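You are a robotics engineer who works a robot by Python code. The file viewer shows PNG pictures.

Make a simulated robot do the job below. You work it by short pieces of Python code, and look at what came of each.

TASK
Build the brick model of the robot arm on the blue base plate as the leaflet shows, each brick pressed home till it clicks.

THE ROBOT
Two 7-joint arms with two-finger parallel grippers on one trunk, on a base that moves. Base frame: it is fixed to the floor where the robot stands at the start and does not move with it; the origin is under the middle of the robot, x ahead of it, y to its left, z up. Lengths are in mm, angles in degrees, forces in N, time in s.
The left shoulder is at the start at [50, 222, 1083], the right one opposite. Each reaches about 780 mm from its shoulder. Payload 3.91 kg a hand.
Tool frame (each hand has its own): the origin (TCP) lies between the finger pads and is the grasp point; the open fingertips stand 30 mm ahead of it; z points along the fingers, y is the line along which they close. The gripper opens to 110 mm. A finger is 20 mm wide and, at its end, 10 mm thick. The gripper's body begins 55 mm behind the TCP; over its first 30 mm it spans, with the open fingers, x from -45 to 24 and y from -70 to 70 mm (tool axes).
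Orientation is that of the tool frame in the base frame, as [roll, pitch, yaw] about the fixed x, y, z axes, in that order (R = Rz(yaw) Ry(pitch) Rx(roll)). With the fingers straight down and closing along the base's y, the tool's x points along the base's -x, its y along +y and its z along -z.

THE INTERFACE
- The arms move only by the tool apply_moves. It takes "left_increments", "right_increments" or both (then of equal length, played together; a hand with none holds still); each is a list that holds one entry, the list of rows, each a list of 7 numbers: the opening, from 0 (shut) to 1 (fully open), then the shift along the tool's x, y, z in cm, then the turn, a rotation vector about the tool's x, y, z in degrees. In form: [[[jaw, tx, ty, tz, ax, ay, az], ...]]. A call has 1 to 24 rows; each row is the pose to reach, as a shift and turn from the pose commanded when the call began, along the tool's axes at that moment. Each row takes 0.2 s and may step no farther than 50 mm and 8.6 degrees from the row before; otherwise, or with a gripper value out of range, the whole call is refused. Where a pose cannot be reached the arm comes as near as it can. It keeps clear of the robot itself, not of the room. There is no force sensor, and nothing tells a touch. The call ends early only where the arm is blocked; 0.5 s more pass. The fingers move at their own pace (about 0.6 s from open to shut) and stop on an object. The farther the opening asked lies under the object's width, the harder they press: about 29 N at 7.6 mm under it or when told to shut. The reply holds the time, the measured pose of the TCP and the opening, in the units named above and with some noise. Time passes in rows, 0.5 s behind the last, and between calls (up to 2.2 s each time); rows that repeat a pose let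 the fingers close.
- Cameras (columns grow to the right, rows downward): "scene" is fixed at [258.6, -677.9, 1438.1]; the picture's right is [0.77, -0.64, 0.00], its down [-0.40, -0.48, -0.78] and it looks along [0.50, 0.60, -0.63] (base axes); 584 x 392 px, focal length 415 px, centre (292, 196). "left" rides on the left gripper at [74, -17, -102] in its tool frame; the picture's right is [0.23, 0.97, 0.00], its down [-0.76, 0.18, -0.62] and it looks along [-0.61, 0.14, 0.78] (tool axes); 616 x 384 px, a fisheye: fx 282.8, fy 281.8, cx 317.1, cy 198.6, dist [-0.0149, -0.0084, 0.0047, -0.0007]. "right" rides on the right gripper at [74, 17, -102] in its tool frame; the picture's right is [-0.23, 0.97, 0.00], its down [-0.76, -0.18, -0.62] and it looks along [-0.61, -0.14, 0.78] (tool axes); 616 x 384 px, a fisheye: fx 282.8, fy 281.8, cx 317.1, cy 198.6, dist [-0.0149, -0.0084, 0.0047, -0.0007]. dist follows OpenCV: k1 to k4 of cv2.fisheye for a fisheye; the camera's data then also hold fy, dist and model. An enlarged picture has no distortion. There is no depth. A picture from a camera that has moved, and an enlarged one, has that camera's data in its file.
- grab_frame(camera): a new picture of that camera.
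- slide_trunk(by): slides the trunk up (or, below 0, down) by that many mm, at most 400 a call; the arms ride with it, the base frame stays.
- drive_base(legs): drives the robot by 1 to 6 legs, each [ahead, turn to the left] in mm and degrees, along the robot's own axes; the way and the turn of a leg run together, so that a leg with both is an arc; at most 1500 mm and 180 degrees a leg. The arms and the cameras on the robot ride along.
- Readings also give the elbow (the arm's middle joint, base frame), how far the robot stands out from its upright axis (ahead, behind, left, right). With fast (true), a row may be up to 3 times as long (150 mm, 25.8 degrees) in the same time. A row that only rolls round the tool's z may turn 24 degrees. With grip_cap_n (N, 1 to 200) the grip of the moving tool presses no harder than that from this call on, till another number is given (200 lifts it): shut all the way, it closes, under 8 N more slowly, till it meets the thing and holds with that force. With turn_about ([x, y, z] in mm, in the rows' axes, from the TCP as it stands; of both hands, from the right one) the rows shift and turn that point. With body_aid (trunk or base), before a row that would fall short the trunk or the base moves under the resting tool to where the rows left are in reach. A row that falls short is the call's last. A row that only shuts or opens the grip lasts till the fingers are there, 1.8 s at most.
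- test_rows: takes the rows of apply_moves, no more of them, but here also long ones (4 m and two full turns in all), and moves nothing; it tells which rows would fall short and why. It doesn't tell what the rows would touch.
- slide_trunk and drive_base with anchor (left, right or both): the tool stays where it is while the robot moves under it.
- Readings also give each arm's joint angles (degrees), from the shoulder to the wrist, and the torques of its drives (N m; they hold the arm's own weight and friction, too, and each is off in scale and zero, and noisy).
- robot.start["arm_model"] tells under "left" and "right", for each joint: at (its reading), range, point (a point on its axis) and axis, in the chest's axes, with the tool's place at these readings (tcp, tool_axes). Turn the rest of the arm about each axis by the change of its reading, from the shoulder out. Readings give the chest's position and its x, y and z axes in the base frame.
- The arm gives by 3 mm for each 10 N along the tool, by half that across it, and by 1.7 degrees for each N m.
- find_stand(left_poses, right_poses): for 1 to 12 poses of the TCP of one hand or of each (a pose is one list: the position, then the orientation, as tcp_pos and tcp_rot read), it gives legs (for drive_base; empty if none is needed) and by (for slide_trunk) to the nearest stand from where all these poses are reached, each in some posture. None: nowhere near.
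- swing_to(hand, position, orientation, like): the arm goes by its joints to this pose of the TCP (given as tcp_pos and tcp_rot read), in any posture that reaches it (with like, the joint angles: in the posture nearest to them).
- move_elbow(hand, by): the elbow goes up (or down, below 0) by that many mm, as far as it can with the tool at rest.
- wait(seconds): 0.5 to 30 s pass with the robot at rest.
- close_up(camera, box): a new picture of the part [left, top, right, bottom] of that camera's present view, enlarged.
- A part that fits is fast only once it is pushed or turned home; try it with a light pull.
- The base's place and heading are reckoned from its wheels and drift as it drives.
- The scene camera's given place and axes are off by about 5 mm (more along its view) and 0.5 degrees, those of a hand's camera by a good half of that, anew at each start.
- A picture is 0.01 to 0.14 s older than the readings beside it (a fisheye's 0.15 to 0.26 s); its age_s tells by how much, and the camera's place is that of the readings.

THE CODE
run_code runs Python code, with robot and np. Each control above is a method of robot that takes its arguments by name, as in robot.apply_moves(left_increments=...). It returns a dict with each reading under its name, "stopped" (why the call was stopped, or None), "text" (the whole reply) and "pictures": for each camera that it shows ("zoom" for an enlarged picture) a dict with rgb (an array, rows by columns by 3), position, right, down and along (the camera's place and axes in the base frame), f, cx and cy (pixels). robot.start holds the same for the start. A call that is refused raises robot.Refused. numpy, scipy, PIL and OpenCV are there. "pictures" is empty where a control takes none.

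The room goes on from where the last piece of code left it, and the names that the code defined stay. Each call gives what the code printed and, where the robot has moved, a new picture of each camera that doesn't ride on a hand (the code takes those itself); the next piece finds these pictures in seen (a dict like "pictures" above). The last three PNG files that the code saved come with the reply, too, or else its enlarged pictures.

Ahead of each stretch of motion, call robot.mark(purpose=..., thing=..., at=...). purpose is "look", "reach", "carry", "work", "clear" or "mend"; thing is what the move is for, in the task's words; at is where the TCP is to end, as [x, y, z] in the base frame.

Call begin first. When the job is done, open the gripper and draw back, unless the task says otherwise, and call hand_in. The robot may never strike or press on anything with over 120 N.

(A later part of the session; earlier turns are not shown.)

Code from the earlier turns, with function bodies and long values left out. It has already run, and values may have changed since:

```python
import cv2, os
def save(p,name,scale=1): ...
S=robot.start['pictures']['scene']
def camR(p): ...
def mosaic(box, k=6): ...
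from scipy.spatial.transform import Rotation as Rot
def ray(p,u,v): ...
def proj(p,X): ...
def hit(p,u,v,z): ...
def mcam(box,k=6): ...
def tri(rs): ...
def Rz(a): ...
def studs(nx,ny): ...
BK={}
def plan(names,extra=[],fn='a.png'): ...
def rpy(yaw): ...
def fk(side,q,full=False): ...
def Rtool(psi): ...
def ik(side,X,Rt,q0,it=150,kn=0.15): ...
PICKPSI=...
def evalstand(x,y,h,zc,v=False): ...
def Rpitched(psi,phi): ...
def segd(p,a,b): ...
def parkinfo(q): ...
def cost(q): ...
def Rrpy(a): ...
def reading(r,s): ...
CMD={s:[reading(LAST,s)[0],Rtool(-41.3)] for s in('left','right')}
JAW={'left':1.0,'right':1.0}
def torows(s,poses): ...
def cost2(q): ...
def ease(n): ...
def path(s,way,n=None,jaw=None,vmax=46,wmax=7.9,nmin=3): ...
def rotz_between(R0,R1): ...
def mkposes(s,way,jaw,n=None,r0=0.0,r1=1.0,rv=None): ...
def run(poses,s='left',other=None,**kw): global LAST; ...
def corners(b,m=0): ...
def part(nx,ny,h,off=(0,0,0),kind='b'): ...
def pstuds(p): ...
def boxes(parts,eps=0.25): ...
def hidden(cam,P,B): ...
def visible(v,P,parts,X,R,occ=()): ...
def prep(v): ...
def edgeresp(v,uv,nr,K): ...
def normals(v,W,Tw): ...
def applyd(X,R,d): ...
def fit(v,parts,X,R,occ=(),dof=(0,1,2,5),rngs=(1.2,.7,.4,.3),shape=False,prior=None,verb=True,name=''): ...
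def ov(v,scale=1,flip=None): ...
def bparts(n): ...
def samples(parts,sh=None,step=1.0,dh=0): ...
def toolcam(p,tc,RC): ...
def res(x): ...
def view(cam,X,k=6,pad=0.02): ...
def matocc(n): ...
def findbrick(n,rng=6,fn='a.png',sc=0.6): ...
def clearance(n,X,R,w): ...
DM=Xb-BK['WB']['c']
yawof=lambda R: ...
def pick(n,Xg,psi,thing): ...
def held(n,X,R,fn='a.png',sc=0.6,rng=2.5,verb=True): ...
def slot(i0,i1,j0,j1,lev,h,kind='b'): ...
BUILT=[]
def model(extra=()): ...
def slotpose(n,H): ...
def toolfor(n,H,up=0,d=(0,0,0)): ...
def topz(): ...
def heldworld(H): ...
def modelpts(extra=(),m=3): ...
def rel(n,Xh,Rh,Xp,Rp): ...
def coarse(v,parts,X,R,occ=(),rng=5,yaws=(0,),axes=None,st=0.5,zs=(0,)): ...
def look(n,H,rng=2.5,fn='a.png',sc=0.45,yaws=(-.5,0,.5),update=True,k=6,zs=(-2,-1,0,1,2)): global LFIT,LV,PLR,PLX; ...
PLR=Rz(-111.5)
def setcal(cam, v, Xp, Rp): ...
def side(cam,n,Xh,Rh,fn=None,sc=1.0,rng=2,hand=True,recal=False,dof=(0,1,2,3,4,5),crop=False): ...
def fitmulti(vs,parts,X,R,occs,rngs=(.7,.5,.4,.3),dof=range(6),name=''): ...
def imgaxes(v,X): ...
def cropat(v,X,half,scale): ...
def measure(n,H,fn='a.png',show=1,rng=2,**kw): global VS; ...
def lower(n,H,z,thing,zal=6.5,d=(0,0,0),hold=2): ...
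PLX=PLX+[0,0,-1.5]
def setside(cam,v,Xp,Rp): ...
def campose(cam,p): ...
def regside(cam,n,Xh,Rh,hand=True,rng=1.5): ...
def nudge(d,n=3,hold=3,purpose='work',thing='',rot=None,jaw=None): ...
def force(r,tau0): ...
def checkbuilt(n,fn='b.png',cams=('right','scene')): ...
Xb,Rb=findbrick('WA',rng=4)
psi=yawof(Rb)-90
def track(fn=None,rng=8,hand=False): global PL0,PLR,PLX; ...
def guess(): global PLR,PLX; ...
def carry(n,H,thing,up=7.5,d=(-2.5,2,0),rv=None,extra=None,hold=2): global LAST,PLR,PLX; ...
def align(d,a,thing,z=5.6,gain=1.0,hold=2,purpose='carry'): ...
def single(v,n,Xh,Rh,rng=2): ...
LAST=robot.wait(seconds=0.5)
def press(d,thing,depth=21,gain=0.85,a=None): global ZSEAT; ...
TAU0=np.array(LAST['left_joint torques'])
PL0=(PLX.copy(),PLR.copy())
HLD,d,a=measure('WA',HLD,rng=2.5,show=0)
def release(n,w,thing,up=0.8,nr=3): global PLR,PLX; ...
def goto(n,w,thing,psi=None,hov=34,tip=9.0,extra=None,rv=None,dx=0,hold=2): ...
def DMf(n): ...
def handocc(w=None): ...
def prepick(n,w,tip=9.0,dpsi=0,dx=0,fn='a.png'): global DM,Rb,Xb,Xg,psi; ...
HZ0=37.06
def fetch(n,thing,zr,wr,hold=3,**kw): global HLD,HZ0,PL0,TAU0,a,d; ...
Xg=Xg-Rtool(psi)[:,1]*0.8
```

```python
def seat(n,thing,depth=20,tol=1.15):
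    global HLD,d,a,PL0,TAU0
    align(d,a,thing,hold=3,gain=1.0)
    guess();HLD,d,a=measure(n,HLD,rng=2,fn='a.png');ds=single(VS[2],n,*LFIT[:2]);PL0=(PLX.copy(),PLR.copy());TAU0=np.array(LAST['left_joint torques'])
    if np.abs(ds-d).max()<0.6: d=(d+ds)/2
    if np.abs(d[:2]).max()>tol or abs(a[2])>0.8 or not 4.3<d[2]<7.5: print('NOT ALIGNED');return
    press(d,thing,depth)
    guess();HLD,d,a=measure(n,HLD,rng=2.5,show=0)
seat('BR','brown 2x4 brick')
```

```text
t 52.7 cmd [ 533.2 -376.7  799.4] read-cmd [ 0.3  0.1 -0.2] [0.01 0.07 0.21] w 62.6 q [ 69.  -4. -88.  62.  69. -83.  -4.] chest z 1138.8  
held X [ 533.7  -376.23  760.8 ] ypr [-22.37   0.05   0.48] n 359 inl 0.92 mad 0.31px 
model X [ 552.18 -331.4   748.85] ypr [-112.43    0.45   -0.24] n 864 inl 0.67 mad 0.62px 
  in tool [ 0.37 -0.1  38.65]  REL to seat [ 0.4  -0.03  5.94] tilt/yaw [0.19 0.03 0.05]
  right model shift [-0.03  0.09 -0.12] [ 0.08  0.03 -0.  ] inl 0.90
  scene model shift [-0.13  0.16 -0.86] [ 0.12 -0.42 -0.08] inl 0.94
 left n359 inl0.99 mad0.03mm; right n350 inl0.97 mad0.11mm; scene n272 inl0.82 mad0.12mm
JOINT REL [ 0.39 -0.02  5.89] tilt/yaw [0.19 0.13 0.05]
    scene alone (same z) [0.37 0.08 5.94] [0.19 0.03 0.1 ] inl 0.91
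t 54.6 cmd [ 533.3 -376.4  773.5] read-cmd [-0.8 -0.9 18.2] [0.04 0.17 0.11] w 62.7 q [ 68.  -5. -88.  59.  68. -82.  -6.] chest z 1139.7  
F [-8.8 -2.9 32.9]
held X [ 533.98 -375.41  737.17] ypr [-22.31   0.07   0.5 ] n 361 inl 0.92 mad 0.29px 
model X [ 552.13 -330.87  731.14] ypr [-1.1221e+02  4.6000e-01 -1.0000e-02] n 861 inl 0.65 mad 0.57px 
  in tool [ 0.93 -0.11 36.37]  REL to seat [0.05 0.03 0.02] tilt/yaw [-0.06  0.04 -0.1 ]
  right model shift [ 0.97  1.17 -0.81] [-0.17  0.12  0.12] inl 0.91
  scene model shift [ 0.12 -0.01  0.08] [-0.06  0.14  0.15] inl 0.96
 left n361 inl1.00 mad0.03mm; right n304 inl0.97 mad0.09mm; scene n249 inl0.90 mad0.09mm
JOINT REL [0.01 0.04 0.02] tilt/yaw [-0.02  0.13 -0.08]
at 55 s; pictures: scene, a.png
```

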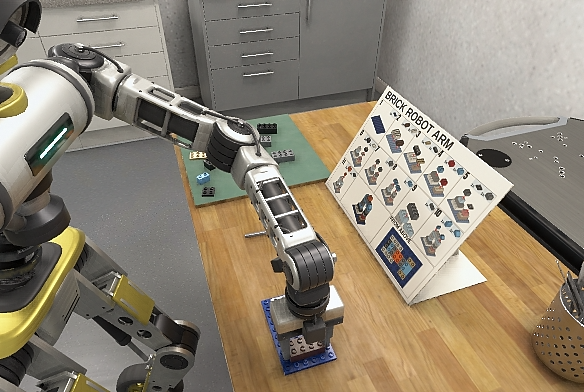

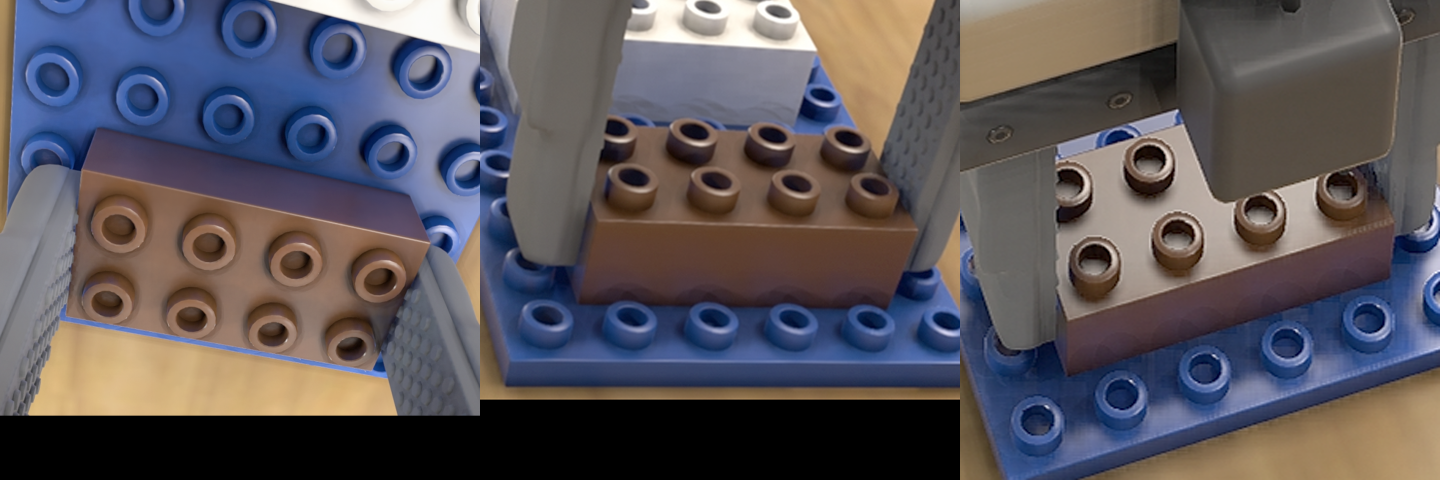

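```python
release('BR',73,'brown 2x4 brick')
goto('K4',48,'black 2x4 brick')
prepick('K4',48,tip=9.5)
track(rng=4);checkbuilt('BR',fn=None)
```

```text
t 55.9 cmd [ 533.3 -376.4  792. ] read-cmd [-0.6  0.4  1.2] [-0.05  0.2   0.21] w 73.3 q [ 68.  -4. -89.  60.  70. -82.  -5.] chest z 1141.0  
23 rows
t 60.6 cmd [946.6 275.7 834.7] read-cmd [-0.  -0.2 -1.1] [-0.12 -0.16 -0.05] w 48.3 q [ 59.  76. -76.  39.  98. -74. -34.] chest z 1141.8  
K4 X [947.87 274.49 761.55] ypr [-3.788e+01  2.900e-01 -3.000e-02] n 494 inl 0.61 mad 0.59px 
  vs map [ 3.5 -2.9 -0.5]
grasp [947.9 274.5 801. ] -37.9 [(25.5, 'GC'), (52.3, 'B3A')]
plate moved [ 2.36 -3.83  1.93] [ 0.01  0.01 -1.29] inl 0.93
plate [ 547.7 -332.1  750.8] -113.72
  right model shift [-1.97 -0.75 -1.01] [ 0.15 -0.13 -0.04] inl 0.92
  scene model shift [-0.5   0.08 -0.66] [-0.13  0.21  0.04] inl 0.93
 right n391 inl0.99 mad0.08mm; scene n494 inl0.95 mad0.08mm
PLACED BR [-0.05 -0.02 -0.05] [-0.17  0.15  0.05]
at 61 s; pictures: scene, a.png
```

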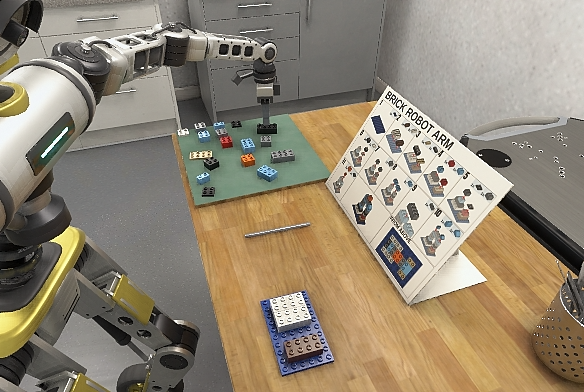

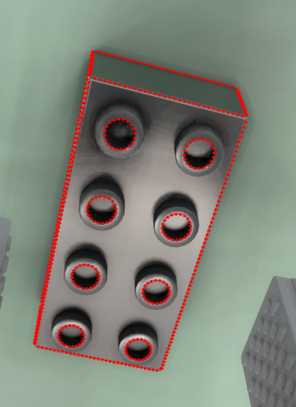

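```python
def edgeresp(v,uv,nr,K):
    mu=uv[...,0].astype(np.float32);mv=uv[...,1].astype(np.float32)
    g=cv2.remap(v['gx'],mu,mv,cv2.INTER_LINEAR)*nr[:,None,0,None]+cv2.remap(v['gy'],mu,mv,cv2.INTER_LINEAR)*nr[:,None,1,None]
    m=np.sqrt((g**2).mean(2))
    return np.where((K[:,None]>0)&(g.mean(2)<0),0.7*m,m)
Xs_=np.array([559.39,-336.78,751.22]);Rs_=Rot.from_euler('ZYX',[-111.28,.1,-.31],degrees=True).as_matrix()
D=Rz(-111.85)@Rs_.T;SCW=dict(position=D@(S['position']-Xs_)+[558.0,-334.4,748.6]);SCW['right'],SCW['down'],SCW['along']=camR(S)@D.T
RW=None;PLW=np.array([548.,-332,748.6]),Rz(-113.7)
def track(fn=None,rng=5,hand=False):
    global PL0,PLX,PLR,PLW
    rightw=campose('right',{}) if RW is None else None
    PLX,PLR=PLW[0].copy(),PLW[1].copy();setside('scene',SCW,PLX,PLR)
    v=view('scene',modelpts(m=10),pad=0.005);oc=[handocc()] if hand else []
    Xp,Rp=coarse(v,model(),PLX,PLR,oc,rng=rng,yaws=np.arange(-2,2.1,.67),st=.4)
    Xp,Rp=fit(v,model(),Xp,Rp,oc,rngs=(1,1,.7,.5,.4),dof=(0,1,5),verb=False)
    print('plate moved',(PLR.T@(Xp-PLX)).round(2),round(yawof(PLR.T@Rp),2),'inl %.2f'%v['inl'],'now',Xp.round(1),round(yawof(Rp),2))
    if fn: save(ov(v,.8),fn)
    if v['inl']<0.6: print('TRACK FAILED');return
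    if RW is not None: setside('right',RW,Xp,Rp)
    setside('scene',SCW,Xp,Rp);PLW=(Xp.copy(),Rp.copy());PL0=(Xp.copy(),Rp.copy());PLX,PLR=Xp,Rp
track();RW=campose('right',{})
prepick('K4',48,tip=9.0,fn=None)
fetch('K4','black 2x4 brick',(37.3,42),31.5,d=(-2,1.2,0))
```

```text
plate moved [-0.3   0.25  0.  ] 0.42 inl 0.93 now [ 548.4 -331.8  748.6] -113.28
K4 X [947.99 274.4  761.35] ypr [-37.88   0.24  -0.11] n 494 inl 0.62 mad 0.61px 
  vs map [ 3.6 -3.  -0.6]
grasp [948.  274.4 800.4] -37.9 [(25.5, 'GC'), (52.3, 'B3A')]
t 62.5 cmd [948.  274.4 800.4] read-cmd [ 1.1 -0.8 -1. ] [-0.04 -0.22  0.08] w 30.5 q [ 55.  71. -75.  32. 100. -71. -38.] chest z 1141.7  
held K4 X [948.07 274.28 761.35] ypr [-38.04   0.28  -0.29] n 350 inl 0.84 mad 0.33px 
  in tool [-0.14 -0.04 39.  ]
23 rows
t 67.2 cmd [ 562.9 -300.7  820.7] read-cmd [-0.3  0.3 -1.2] [0.3  0.2  0.01] w 30.5 q [ 68.  14. -86.  86.  69. -87.  -0.] chest z 1136.8  
held X [ 562.76 -300.85  781.73] ypr [-113.29    0.17   -0.36] n 350 inl 0.83 mad 0.36px 
model X [ 548.49 -331.33  749.72] ypr [-1.1332e+02  2.0000e-02  3.0000e-02] n 1063 inl 0.75 mad 0.37px 
  in tool [-0.19 -0.05 38.97]  REL to seat [-1.65  1.05  6.4 ] tilt/yaw [-0.39  0.15  0.03]
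  right model shift [-0.08 -0.13 -0.16] [-0.    0.05  0.04] inl 0.90
  scene model shift [ 0.24 -0.09  0.37] [ 0.01 -0.02 -0.01] inl 0.92
 left n350 inl1.00 mad0.05mm; right n313 inl0.73 mad0.12mm; scene n247 inl0.89 mad0.09mm
JOINT REL [-1.82  1.02  6.76] tilt/yaw [-0.32  0.08 -0.01]
    scene alone (same z) [-2.28  1.14  6.4 ] [-0.39  0.15 -0.05] inl 0.97
at 67 s; pictures: scene, a.png
```

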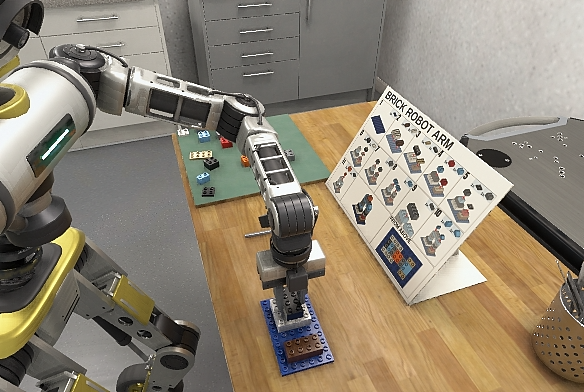

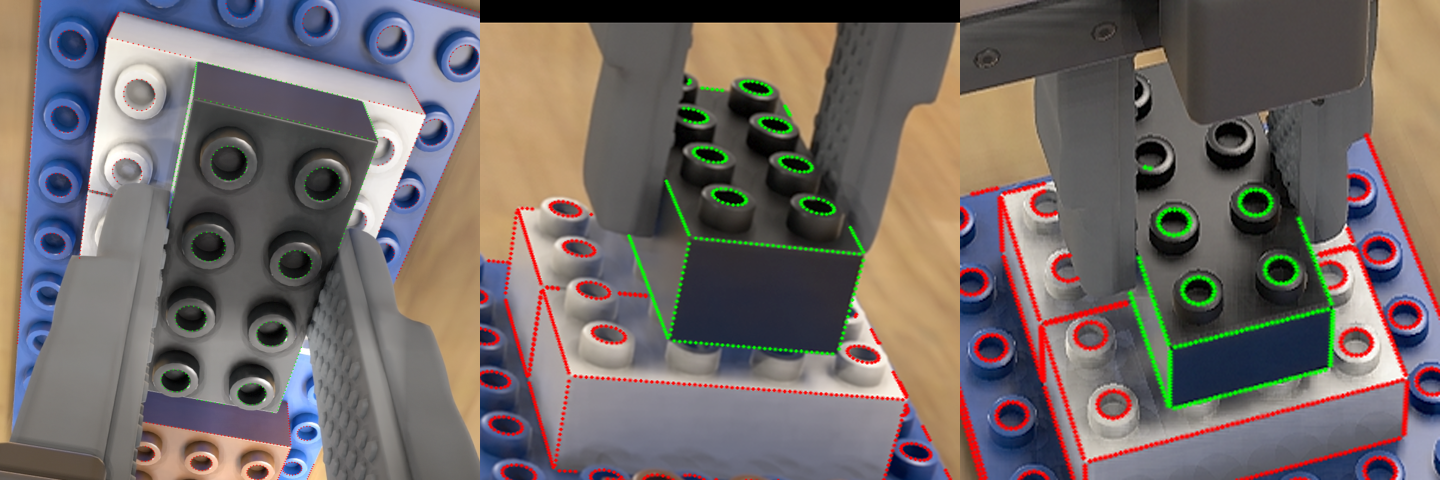

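```python
seat('K4','black 2x4 brick',depth=16.5)
```

```text
t 68.3 cmd [ 561.  -301.8  819.5] read-cmd [-0.4 -0.3  0.5] [ 0.08 -0.01 -0.29] w 30.5 q [ 68.  14. -86.  86.  69. -87.   0.] chest z 1136.8  
held X [ 561.14 -302.11  780.59] ypr [-1.1331e+02  1.9000e-01 -6.0000e-02] n 350 inl 0.84 mad 0.37px 
model X [ 547.82 -330.54  748.81] ypr [-113.32    0.12   -0.12] n 1143 inl 0.77 mad 0.36px 
  in tool [-1.700e-01 -3.000e-02  3.896e+01]  REL to seat [0.56 0.91 6.12] tilt/yaw [0.06 0.08 0.  ]
  right model shift [ 0.1   0.02 -0.03] [-0.01 -0.02 -0.02] inl 0.88
  scene model shift [ 0.04 -0.02  0.06] [ 0.01 -0.02 -0.  ] inl 0.92
 left n350 inl1.00 mad0.05mm; right n313 inl0.74 mad0.15mm; scene n248 inl0.97 mad0.07mm
JOINT REL [0.39 0.89 6.44] tilt/yaw [0.14 0.11 0.01]
    scene alone (same z) [0.13 0.98 6.12] [ 0.06  0.08 -0.02] inl 0.98
t 70.2 cmd [ 560.4 -301.3  796.8] read-cmd [-0.  -1.7 15.6] [-0.26 -0.3  -0.19] w 30.5 q [ 68.  13. -88.  85.  69. -85.   0.] chest z 1139.0  
F [-4.8 -1.  29.2]
held X [ 560.46 -301.42  758.67] ypr [-113.27    0.14   -0.43] n 350 inl 0.83 mad 0.33px 
model X [ 547.8  -330.39  733.29] ypr [-113.22    0.24   -0.42] n 1038 inl 0.76 mad 0.36px 
  in tool [-2.00e-02 -1.20e-01  3.81e+01]  REL to seat [ 0.28  0.03 -0.35] tilt/yaw [-0.01 -0.1  -0.06]
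  right model shift [ 1.25  1.17 -0.83] [-0.14  0.1   0.08] inl 0.89
  scene model shift [ 0.44  0.02 -0.1 ] [-0.01 -0.01  0.07] inl 0.92
 left n350 inl0.99 mad0.05mm; right n311 inl0.77 mad0.11mm; scene n246 inl0.98 mad0.07mm
JOINT REL [ 0.11 -0.02  0.01] tilt/yaw [ 0.03 -0.18 -0.09]
at 70 s; pictures: scene, a.png
```

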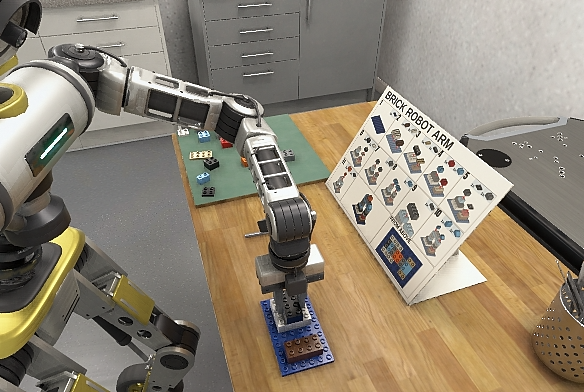

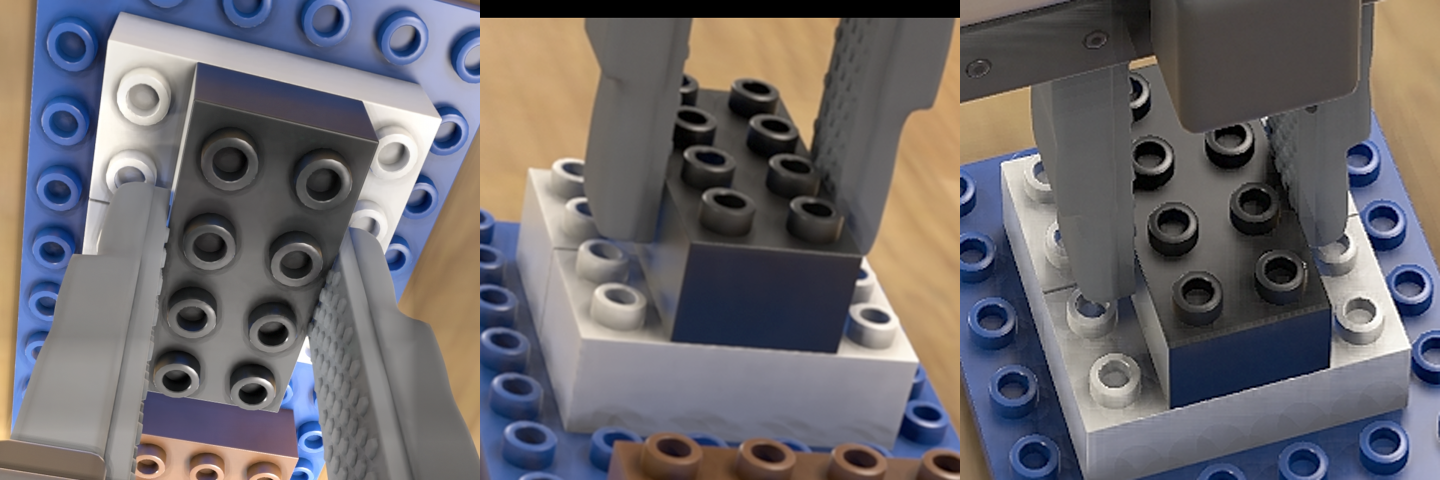

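```python
ZMAT=761.4
release('K4',42,'black 2x4 brick',up=0.4)
goto('T',78,'tan 2x4 plate',tip=3,hov=36,extra=[np.array([715,0,905.])])
prepick('T',78,tip=3);Xg[2]=ZMAT+32.9
track();checkbuilt('K4',fn=None)
```

```text
t 71.6 cmd [ 560.4 -301.3  812.8] read-cmd [-0.5  1.  -0.7] [-0.05 -0.06 -0.09] w 42.4 q [ 68.  14. -88.  86.  69. -86.   0.] chest z 1137.7  
19 rows
t 75.5 cmd [708.4 284.9 830.7] read-cmd [-0.6 -2.7 -0.5] [0.05 0.08 0.1 ] w 78.3 q [  63.  120. -101.  113.   89.  -53.  -89.] chest z 1137.3  
T X [709.8  284.94 760.97] ypr [-31.79   0.     0.1 ] n 425 inl 0.99 mad 0.19px 
  vs map [ 3.7  0.2 -1. ]
grasp [709.8 284.9 794. ] -121.8 [(22.5, 'K2'), (27.3, 'R')]
plate moved [-0.77 -0.7   0.  ] 0.09 inl 0.93 now [ 548.  -330.8  748.6] -113.19
  right model shift [-0.32 -0.17 -0.33] [-0.01  0.02  0.  ] inl 0.91
  scene model shift [ 0.17 -0.06  0.26] [-0.03 -0.01 -0.  ] inl 0.92
 right n436 inl0.82 mad0.11mm; scene n475 inl0.95 mad0.07mm
PLACED K4 [-0.08  0.02 -0.03] [ 0.18 -0.02 -0.15]
at 76 s; pictures: scene, a.png
```

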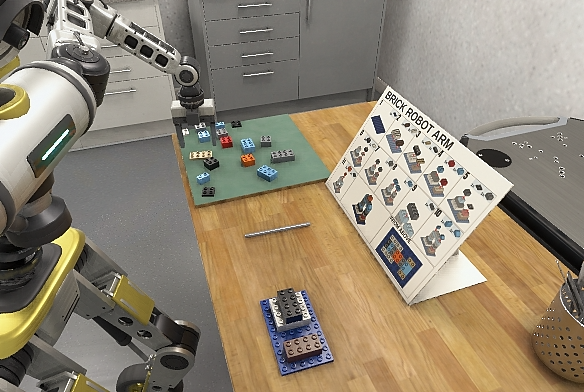

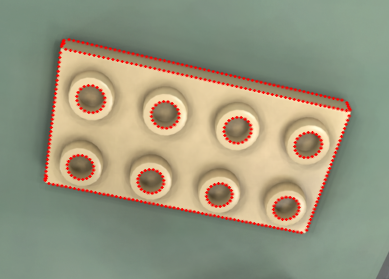

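```python
def debias(f=0.35):
    global Xg
    e=reading(LAST,'left')[0]-CMD['left'][0];Xg[:2]+=f*e[:2]
debias()
fetch('T','tan 2x4 plate',(31.5,34.6),63.5,d=(-2,0.8,0),extra=[np.array([715,0,895.])])
```

```text
t 77.7 cmd [709.6 284.  794.3] read-cmd [-1.3 -0.5  0.3] [-0.05 -0.08 -0.21] w 62.9 q [  62.  115. -107.  110.   88.  -46.  -87.] chest z 1137.3  
held T X [709.55 283.83 760.33] ypr [-31.54   0.05  -0.12] n 378 inl 0.95 mad 0.21px 
  in tool [-0.17  0.07 33.97]
24 rows
t 82.6 cmd [ 530.6 -373.3  815.7] read-cmd [ 0.2 -0.4  0.4] [-0.37  0.16  0.04] w 62.9 q [ 70.  -2. -87.  65.  70. -85.  -4.] chest z 1140.4  
held X [ 530.54 -373.5   781.69] ypr [-2.325e+01  2.100e-01  1.000e-02] n 377 inl 0.94 mad 0.13px 
model X [ 547.16 -329.63  749.16] ypr [-113.44    0.44   -0.17] n 1148 inl 0.57 mad 0.75px 
  in tool [-0.19  0.04 33.98]  REL to seat [-1.39  2.1   7.29] tilt/yaw [-0.04 -0.43  0.18]
  right model shift [-0.06  0.05 -0.13] [0.02 0.05 0.03] inl 0.85
  scene model shift [-0.14  0.09 -0.27] [ 0.09 -0.   -0.06] inl 0.94
 left n378 inl1.00 mad0.02mm; right n324 inl0.97 mad0.13mm; scene n276 inl0.94 mad0.09mm
JOINT REL [-1.5   2.09  7.42] tilt/yaw [-0.09 -0.18  0.16]
    scene alone (same z) [-1.64  2.23  7.29] [-0.04 -0.43  0.16] inl 0.99
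at 83 s; pictures: scene, a.png
```

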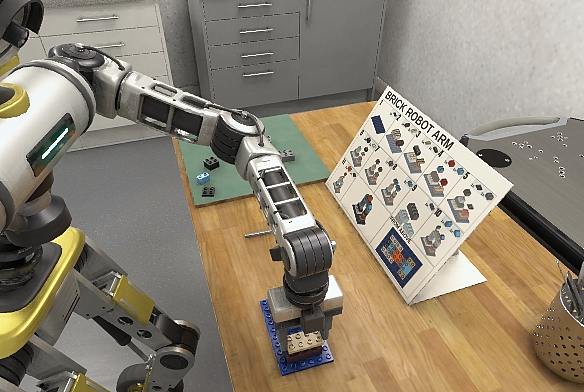

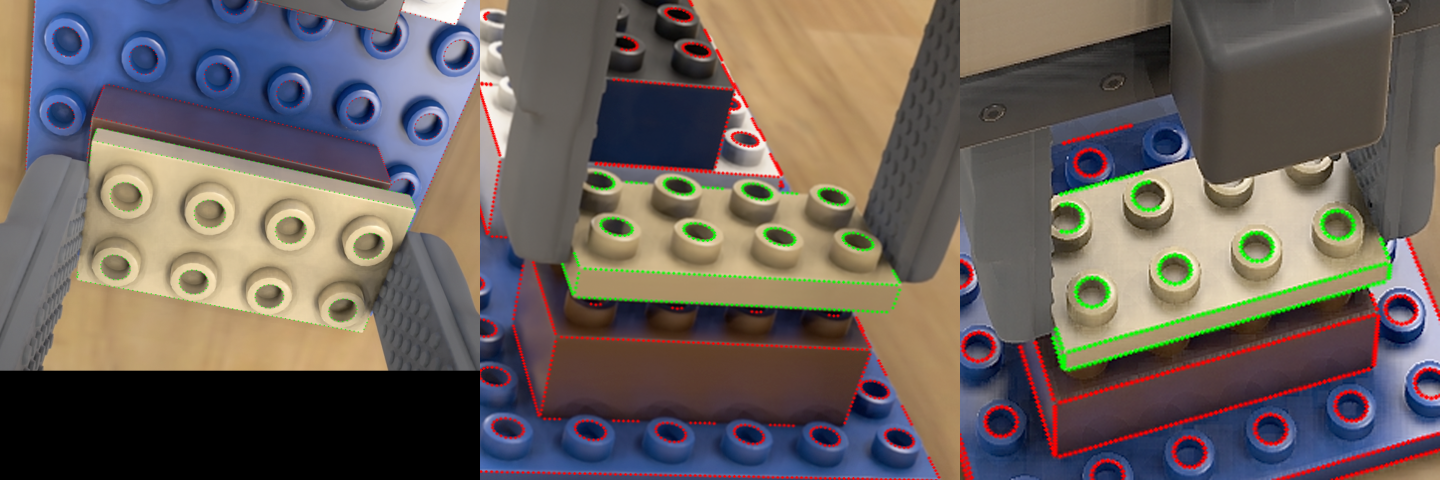

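```python
seat('T','tan 2x4 plate',depth=16.5)
```

```text
t 83.7 cmd [ 528.  -373.9  813.9] read-cmd [-0.3 -0.6  0.6] [-0.03 -0.11  0.2 ] w 62.9 q [ 70.  -3. -87.  64.  70. -85.  -4.] chest z 1140.4  
held X [ 528.06 -374.    779.96] ypr [-23.43   0.08   0.17] n 377 inl 0.94 mad 0.14px 
model X [ 547.76 -329.89  749.16] ypr [-113.6     0.15   -0.2 ] n 1109 inl 0.58 mad 0.62px 
  in tool [-0.16  0.05 33.89]  REL to seat [ 0.24 -0.5   5.32] tilt/yaw [0.13 0.03 0.17]
  right model shift [0.31 0.02 0.27] [-0.02 -0.04 -0.01] inl 0.84
  scene model shift [-0.22  0.06 -0.31] [ 0.01  0.09 -0.01] inl 0.94
 left n378 inl0.99 mad0.02mm; right n324 inl0.97 mad0.11mm; scene n275 inl0.97 mad0.06mm
JOINT REL [ 0.16 -0.52  5.39] tilt/yaw [0.09 0.26 0.15]
    scene alone (same z) [ 0.09 -0.48  5.32] [0.13 0.03 0.12] inl 0.99
t 85.6 cmd [ 528.4 -374.   792. ] read-cmd [-0.8 -0.6 13.1] [-0.21 -0.03  0.4 ] w 62.9 q [ 69.  -4. -88.  62.  69. -84.  -5.] chest z 1139.3  
F [-5.4 -3.3 26.5]
held X [ 528.65 -373.52  760.59] ypr [-23.71   0.66   0.25] n 376 inl 0.94 mad 0.21px 
model X [ 547.7  -329.2   735.28] ypr [-113.52    0.34   -0.34] n 1014 inl 0.58 mad 0.51px 
  in tool [ 4.300e-01 -2.000e-02  3.141e+01]  REL to seat [ 0.09  0.06 -0.01] tilt/yaw [-0.32 -0.08 -0.2 ]
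  right model shift [ 0.86  0.49 -0.79] [-0.1   0.09  0.25] inl 0.88
  scene model shift [ 0.19 -0.57 -0.11] [-0.02 -0.12  0.27] inl 0.95
 left n376 inl1.00 mad0.03mm; right n318 inl0.99 mad0.10mm; scene n268 inl0.99 mad0.05mm
JOINT REL [ 0.08  0.1  -0.06] tilt/yaw [-0.1   0.14 -0.08]
at 86 s; pictures: scene, a.png
```

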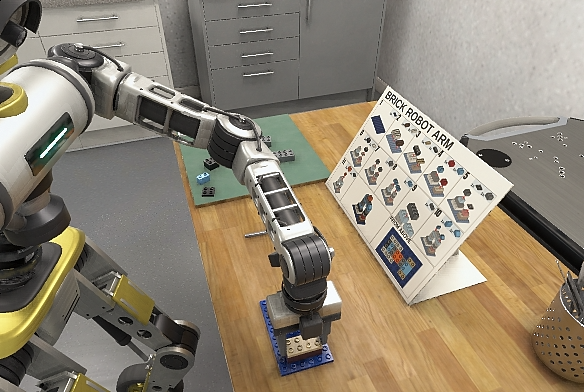

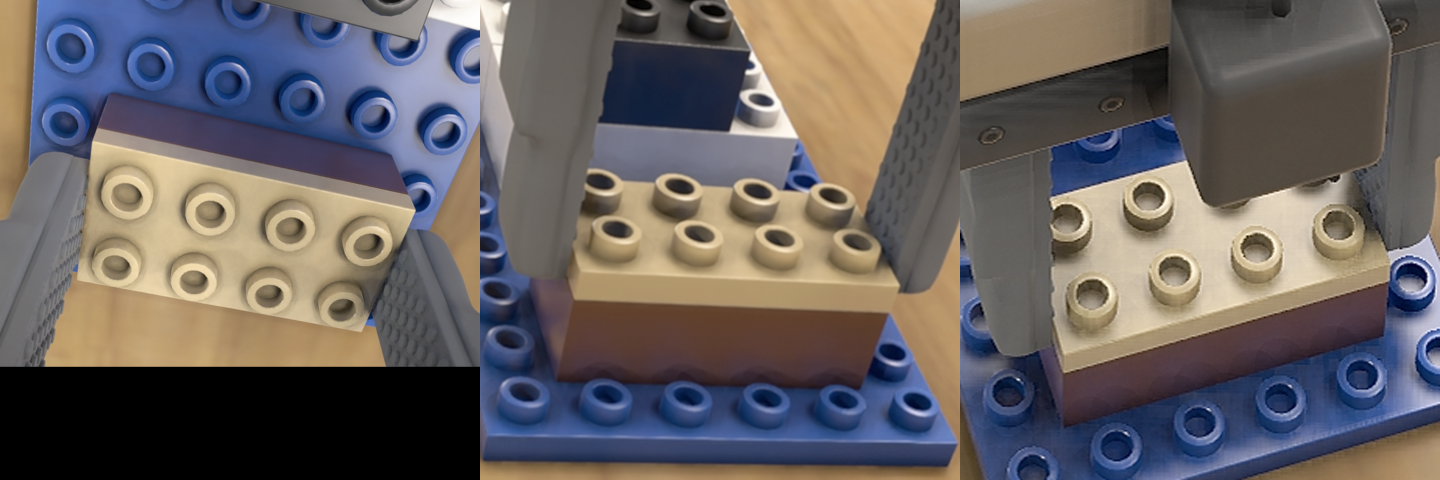

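```python
def options(n,w=44):
    global DM
    DM=np.zeros(3)
    for p in(BK[n]['yaw']%90-180,BK[n]['yaw']%90-90): print(n,round(p,1),clearance(n,BK[n]['c'],Rtool(p),w))
def DMf(n):
    c=BK[n]['c'];return np.array([1.5+(c[1]-123)*0.009,-(c[0]-727)*0.010,-0.6])
for n in('R','B2'): options(n)
release('T',73,'tan 2x4 plate',up=0.2)
goto('R',45,'red 2x2 brick',psi=-113.75,extra=[np.array([735,0,905.])])
prepick('R',45,tip=8.5);Xg[2]=ZMAT+38.3
track();checkbuilt('T',fn=None)
```

```text
R -113.8 [(8.3, 'B3A'), (25.2, 'GB')]
R -23.8 [(3.5, 'GB'), (31.1, 'B3A')]
B2 -109.5 [(4.6, 'GB'), (29.5, 'R')]
B2 -19.5 [(8.1, 'GA'), (28.7, 'GB')]
t 86.9 cmd [ 528.4 -374.   806.3] read-cmd [-0.8 -0.1 -1. ] [-0.16 -0.16 -0.2 ] w 72.7 q [ 69.  -3. -87.  64.  69. -84.  -5.] chest z 1140.4  
22 rows
t 91.4 cmd [802.4 289.2 834.4] read-cmd [-1.9 -1.8 -1.3] [ 0.04  0.09 -0.05] w 45.1 q [ 61. 107. -93.  92.  98. -59. -90.] chest z 1136.5  
R X [803.76 289.2  761.64] ypr [-2.366e+01  1.000e-02  1.500e-01] n 318 inl 0.87 mad 0.30px 
  vs map [ 4.4 -0.7 -0.4]
grasp [803.8 289.2 800.1] -113.7 [(7.9, 'B3A'), (25.3, 'GB')]
plate moved [ 0.07 -0.15  0.  ] -0.16 inl 0.94 now [ 547.8 -330.8  748.6] -113.35
  right model shift [-0.35 -0.08 -0.29] [0.06 0.04 0.01] inl 0.86
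  scene model shift [ 0.33 -0.08  0.53] [ 0.04 -0.06 -0.01] inl 0.94
 right n396 inl0.99 mad0.08mm; scene n458 inl0.98 mad0.03mm
PLACED T [0.09 0.04 0.02] [-0.08  0.3  -0.03]
at 91 s; pictures: scene, a.png
```

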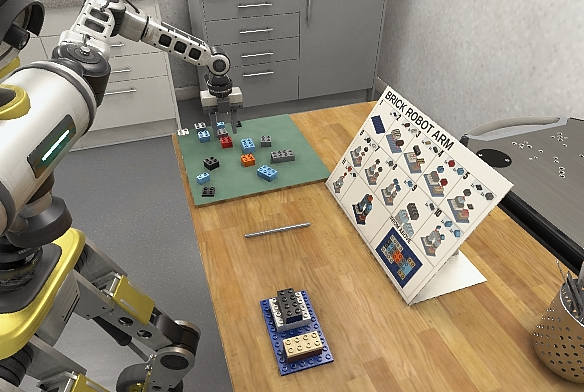

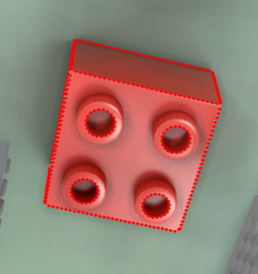

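```python
def safe(): return np.abs(d[:2]).max()<5 and 5<d[2]<10 and np.abs(a).max()<1.5 and LV['inl']>0.45
debias()
fetch('R','red 2x2 brick',(37,41),31.5,d=(-2,0.5,0),extra=[np.array([730,0,895.])])
if safe(): seat('R','red 2x2 brick',depth=13)
```

```text
t 93.4 cmd [803.1 288.6 799.7] read-cmd [ 0.2 -0.8 -0.7] [ 0.17  0.14 -0.24] w 30.4 q [ 59. 103. -97.  88.  99. -53. -91.] chest z 1136.5  
held R X [802.92 288.   761.43] ypr [-23.66   0.07   0.09] n 204 inl 0.81 mad 0.28px 
  in tool [-0.59  0.06 38.27]
24 rows
t 98.3 cmd [ 530.2 -372.6  826.4] read-cmd [ 0.2 -0.4  0.5] [-0.09  0.04  0.05] w 30.4 q [ 70.  -2. -86.  66.  70. -86.  -4.] chest z 1139.8  
held X [ 529.93 -373.27  788.04] ypr [-23.45   0.3    0.07] n 204 inl 0.85 mad 0.37px 
model X [ 548.15 -329.68  749.18] ypr [-1.1354e+02  3.5000e-01 -5.0000e-02] n 1474 inl 0.65 mad 0.49px 
  in tool [-6.900e-01 -3.000e-02  3.833e+01]  REL to seat [-1.01  0.67  7.15] tilt/yaw [-0.25 -0.28  0.09]
  right model shift [ 0.17 -0.01  0.06] [-0.09 -0.03  0.02] inl 0.83
  scene model shift [-0.44  0.09 -0.73] [-0.05  0.08  0.02] inl 0.94
 left n204 inl0.98 mad0.05mm; right n203 inl0.89 mad0.12mm; scene n159 inl0.82 mad0.11mm
JOINT REL [-1.21  0.6   7.51] tilt/yaw [-0.24 -0.25  0.04]
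    scene alone (same z) [-1.56  0.69  7.15] [-0.25 -0.28  0.21] inl 0.95
t 99.4 cmd [ 529.  -373.6  824.5] read-cmd [ 0.1 -2.1  0.7] [0.33 0.13 0.09] w 30.4 q [ 70.  -3. -86.  65.  70. -87.  -4.] chest z 1139.8  
held X [ 528.89 -374.14  786.09] ypr [-23.49   0.08   0.31] n 204 inl 0.85 mad 0.35px 
model X [ 547.94 -329.77  748.96] ypr [-1.136e+02  1.400e-01  5.000e-02] n 1460 inl 0.65 mad 0.50px 
  in tool [-7.200e-01 -3.000e-02  3.837e+01]  REL to seat [0.2  0.35 5.25] tilt/yaw [-0.13  0.17  0.12]
  right model shift [ 0.23 -0.03  0.02] [-0.02 -0.07 -0.03] inl 0.83
  scene model shift [ 0.03  0.   -0.  ] [-0.   -0.03 -0.01] inl 0.96
 left n204 inl0.97 mad0.04mm; right n203 inl0.87 mad0.10mm; scene n154 inl0.86 mad0.08mm
JOINT REL [0.04 0.3  5.6 ] tilt/yaw [-0.11  0.13  0.09]
    scene alone (same z) [-0.25  0.4   5.25] [-0.13  0.17  0.01] inl 0.93
t 101.1 cmd [ 528.7 -373.6  806. ] read-cmd [-0.2 -1.6 14.5] [-0.03  0.06  0.19] w 30.4 q [ 70.  -3. -86.  64.  69. -86.  -5.] chest z 1139.6  
F [-3.7 -1.9 24.6]
held X [ 528.52 -374.2   767.56] ypr [-23.53   0.27   0.2 ] n 204 inl 0.91 mad 0.25px 
model X [ 547.77 -329.64  736.29] ypr [-1.1346e+02  2.3000e-01 -3.0000e-02] n 1393 inl 0.62 mad 0.58px 
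  in tool [-0.82 -0.05 38.48]  REL to seat [ 0.41  0.07 -0.54] tilt/yaw [-0.24 -0.03 -0.07]
  right model shift [ 0.93  0.98 -0.78] [-0.14  0.14  0.14] inl 0.85
  scene model shift [-0.01  0.18 -0.15] [-0.01  0.07  0.13] inl 0.94
 left n204 inl0.98 mad0.05mm; right n202 inl0.83 mad0.08mm; scene n149 inl0.89 mad0.09mm
JOINT REL [ 0.15 -0.02 -0.  ] tilt/yaw [-0.16 -0.09 -0.1 ]
at 101 s; pictures: scene, a.png
```

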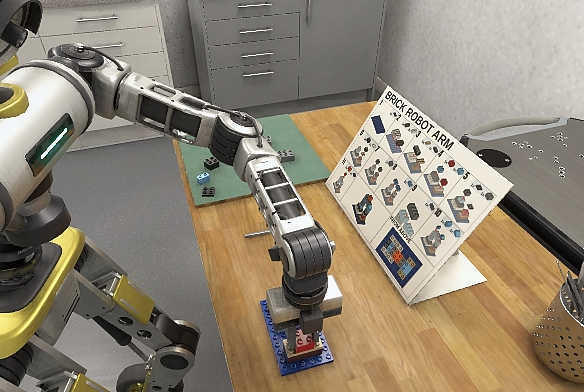

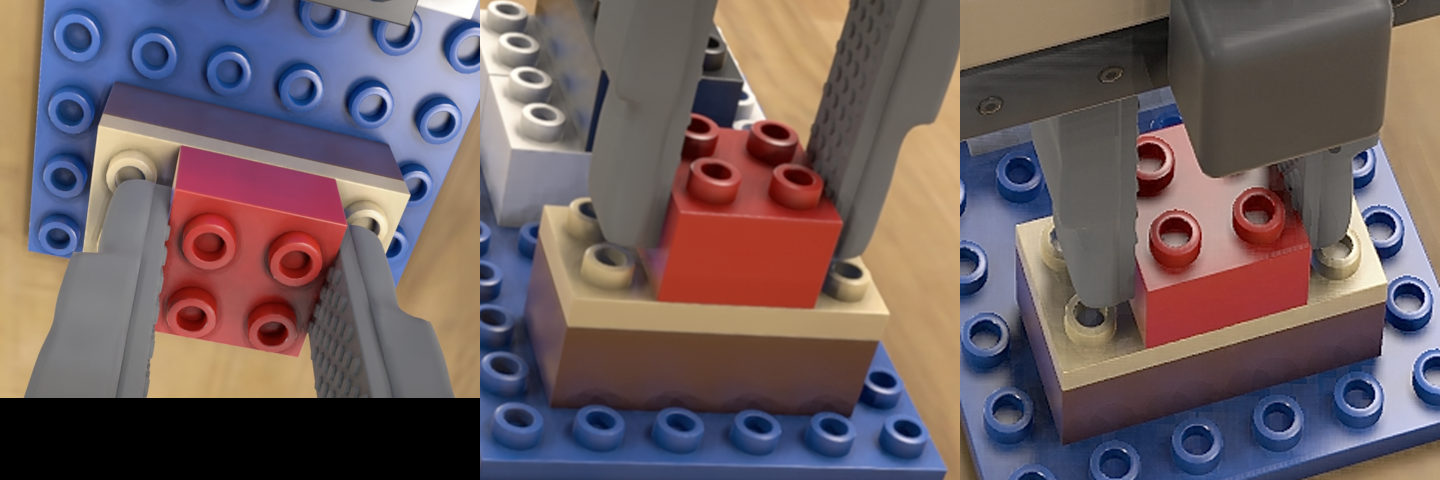

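```python
release('R',43,'red 2x2 brick',up=0.2)
goto('B2',45,'light blue 2x2 brick',psi=-19.5,extra=[np.array([730,0,915.])])
prepick('B2',45,tip=7);Xg[2]=ZMAT+37
track();checkbuilt('R',fn=None)
```

```text
t 102.8 cmd [ 528.7 -373.6  819.2] read-cmd [-0.2 -1.6  1.4] [-0.03  0.06  0.19] w 43.4 q [ 70.  -3. -86.  65.  69. -86.  -4.] chest z 1139.1  
24 rows
t 107.7 cmd [766.8 361.9 834.4] read-cmd [-2.3 -1.2 -1. ] [-0.19  0.07 -0.3 ] w 45.4 q [  62.  115. -100.   90.  105.  -55.  -10.] chest z 1138.0  
B2 X [768.55 360.68 761.79] ypr [-19.49   0.2    0.17] n 318 inl 0.83 mad 0.30px 
  vs map [ 5.4 -1.5 -0.2]
grasp [768.5 360.7 798.8] -19.5 [(7.6, 'GA'), (28.9, 'GB')]
plate moved [0.36 0.11 0.  ] 0.12 inl 0.93 now [ 547.8 -331.2  748.6] -113.24
  right model shift [-0.1  -0.01 -0.28] [-0.04  0.02  0.03] inl 0.86
  scene model shift [ 0.26 -0.08  0.43] [ 0.01 -0.01 -0.  ] inl 0.93
 right n279 inl0.98 mad0.07mm; scene n318 inl0.95 mad0.07mm
PLACED R [ 0.01 -0.03  0.01] [-0.28  0.16  0.01]
at 108 s; pictures: scene, a.png
```

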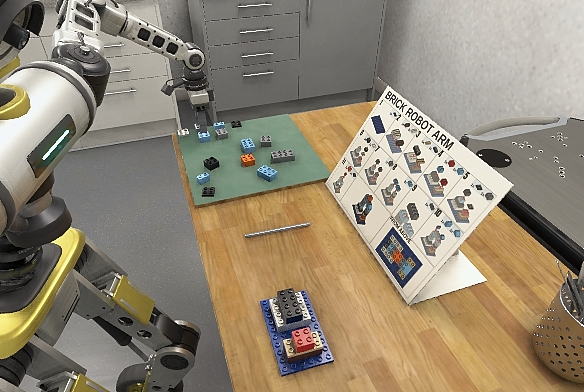

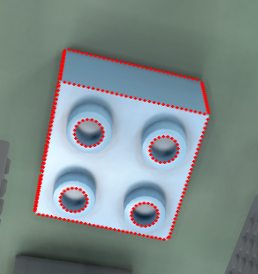

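```python
debias()
fetch('B2','light blue 2x2 brick',(35,40),31.5,d=(-2,1,0),extra=[np.array([735,20,900.])])
if safe(): seat('B2','light blue 2x2 brick',depth=13)
```

```text
t 109.7 cmd [767.7 360.3 798.4] read-cmd [ 0.8  0.5 -0.6] [-0.28  0.1   0.19] w 30.7 q [  62.  110. -106.   86.  106.  -49.  -10.] chest z 1138.0  
held B2 X [766.93 360.16 761.99] ypr [-19.36  -0.18  -1.89] n 207 inl 0.83 mad 0.20px 
  in tool [ 0.73 -0.38 36.41]
24 rows
t 114.6 cmd [ 561.  -300.8  837.3] read-cmd [ 0.1 -0.3  0.8] [-0.04 -0.09  0.16] w 30.6 q [ 69.  14. -84.  87.  70. -90.   0.] chest z 1139.9  
held X [ 560.98 -299.95  800.88] ypr [-1.1325e+02 -5.0000e-02 -1.8600e+00] n 207 inl 0.84 mad 0.28px 
model X [ 547.27 -329.77  748.29] ypr [-113.54    0.22   -0.25] n 1618 inl 0.72 mad 0.47px 
  in tool [ 0.76 -0.4  36.42]  REL to seat [-1.01  0.42  7.67] tilt/yaw [-1.61 -0.27  0.29]
  right model shift [ 0.   -0.19  0.03] [-0.06 -0.01  0.  ] inl 0.85
  scene model shift [ 0.04 -0.03  0.04] [ 0.01 -0.01 -0.  ] inl 0.93
 left n207 inl0.98 mad0.02mm; right n199 inl0.76 mad0.17mm; scene n153 inl0.92 mad0.09mm
JOINT REL [-1.08  0.44  7.77] tilt/yaw [-1.53 -0.24  0.35]
    scene alone (same z) [-1.28  0.49  7.67] [-1.61 -0.28  0.56] inl 0.93
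at 115 s; pictures: scene, a.png
```

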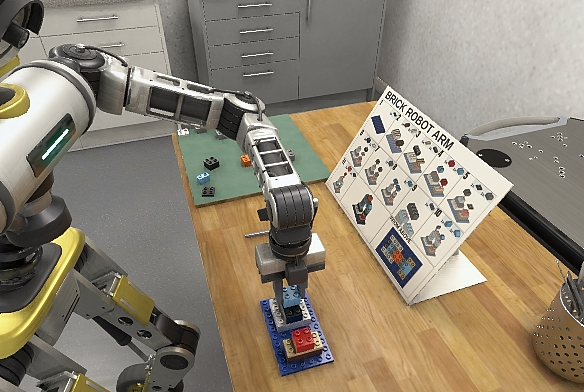

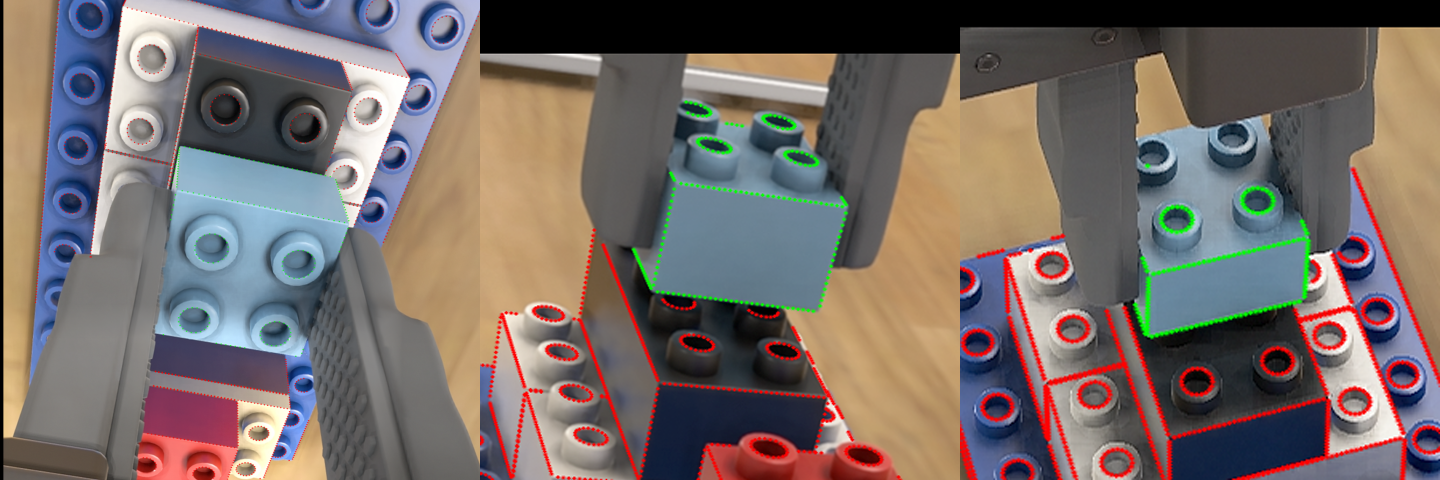

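```python
seat('B2','light blue 2x2 brick',depth=13.5)
```

```text
t 115.7 cmd [ 559.2 -301.4  835.1] read-cmd [ 0.7 -2.   0.8] [0.1  0.32 0.01] w 30.6 q [ 69.  14. -85.  88.  68. -90.   1.] chest z 1139.9  
held X [ 560.11 -300.82  798.61] ypr [-113.65    0.18   -0.39] n 207 inl 0.86 mad 0.29px 
model X [ 547.41 -329.49  748.66] ypr [-113.4     0.23    0.17] n 1621 inl 0.68 mad 0.52px 
  in tool [ 0.7  -0.41 36.53]  REL to seat [0.44 0.41 5.02] tilt/yaw [-0.56 -0.05 -0.24]
  right model shift [0.18 0.06 0.06] [ 0.01 -0.02 -0.01] inl 0.86
  scene model shift [-0.03  0.01 -0.05] [-0.01 -0.    0.01] inl 0.93
 left n207 inl0.98 mad0.03mm; right n200 inl0.79 mad0.13mm; scene n152 inl0.88 mad0.04mm
JOINT REL [0.33 0.44 5.2 ] tilt/yaw [-0.41 -0.   -0.18]
    scene alone (same z) [0.21 0.34 5.02] [-0.56 -0.05  0.13] inl 0.91
t 117.4 cmd [ 559.  -301.   816.5] read-cmd [ 2.1 -1.2 14.4] [0.01 0.36 0.01] w 30.6 q [ 68.  14. -85.  87.  68. -89.   0.] chest z 1138.8  
F [-1.7 -1.8 24.7]
held X [ 560.06 -300.51  780.23] ypr [-113.56    0.12    0.24] n 207 inl 0.82 mad 0.21px 
model X [ 547.61 -329.63  735.4 ] ypr [-113.37    0.27    0.15] n 1600 inl 0.67 mad 0.49px 
  in tool [ 0.74 -0.25 36.3 ]  REL to seat [ 0.12 -0.01 -0.11] tilt/yaw [ 0.08 -0.15 -0.19]
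  right model shift [-0.19  0.76 -0.93] [-0.09  0.09  0.13] inl 0.87
  scene model shift [-0.46 -0.21  0.02] [ 0.   -0.    0.08] inl 0.93
 left n207 inl0.99 mad0.02mm; right n177 inl0.75 mad0.14mm; scene n152 inl0.95 mad0.04mm
JOINT REL [ 0.04 -0.   -0.02] tilt/yaw [ 0.14 -0.07 -0.17]
at 117 s; pictures: scene, a.png
```

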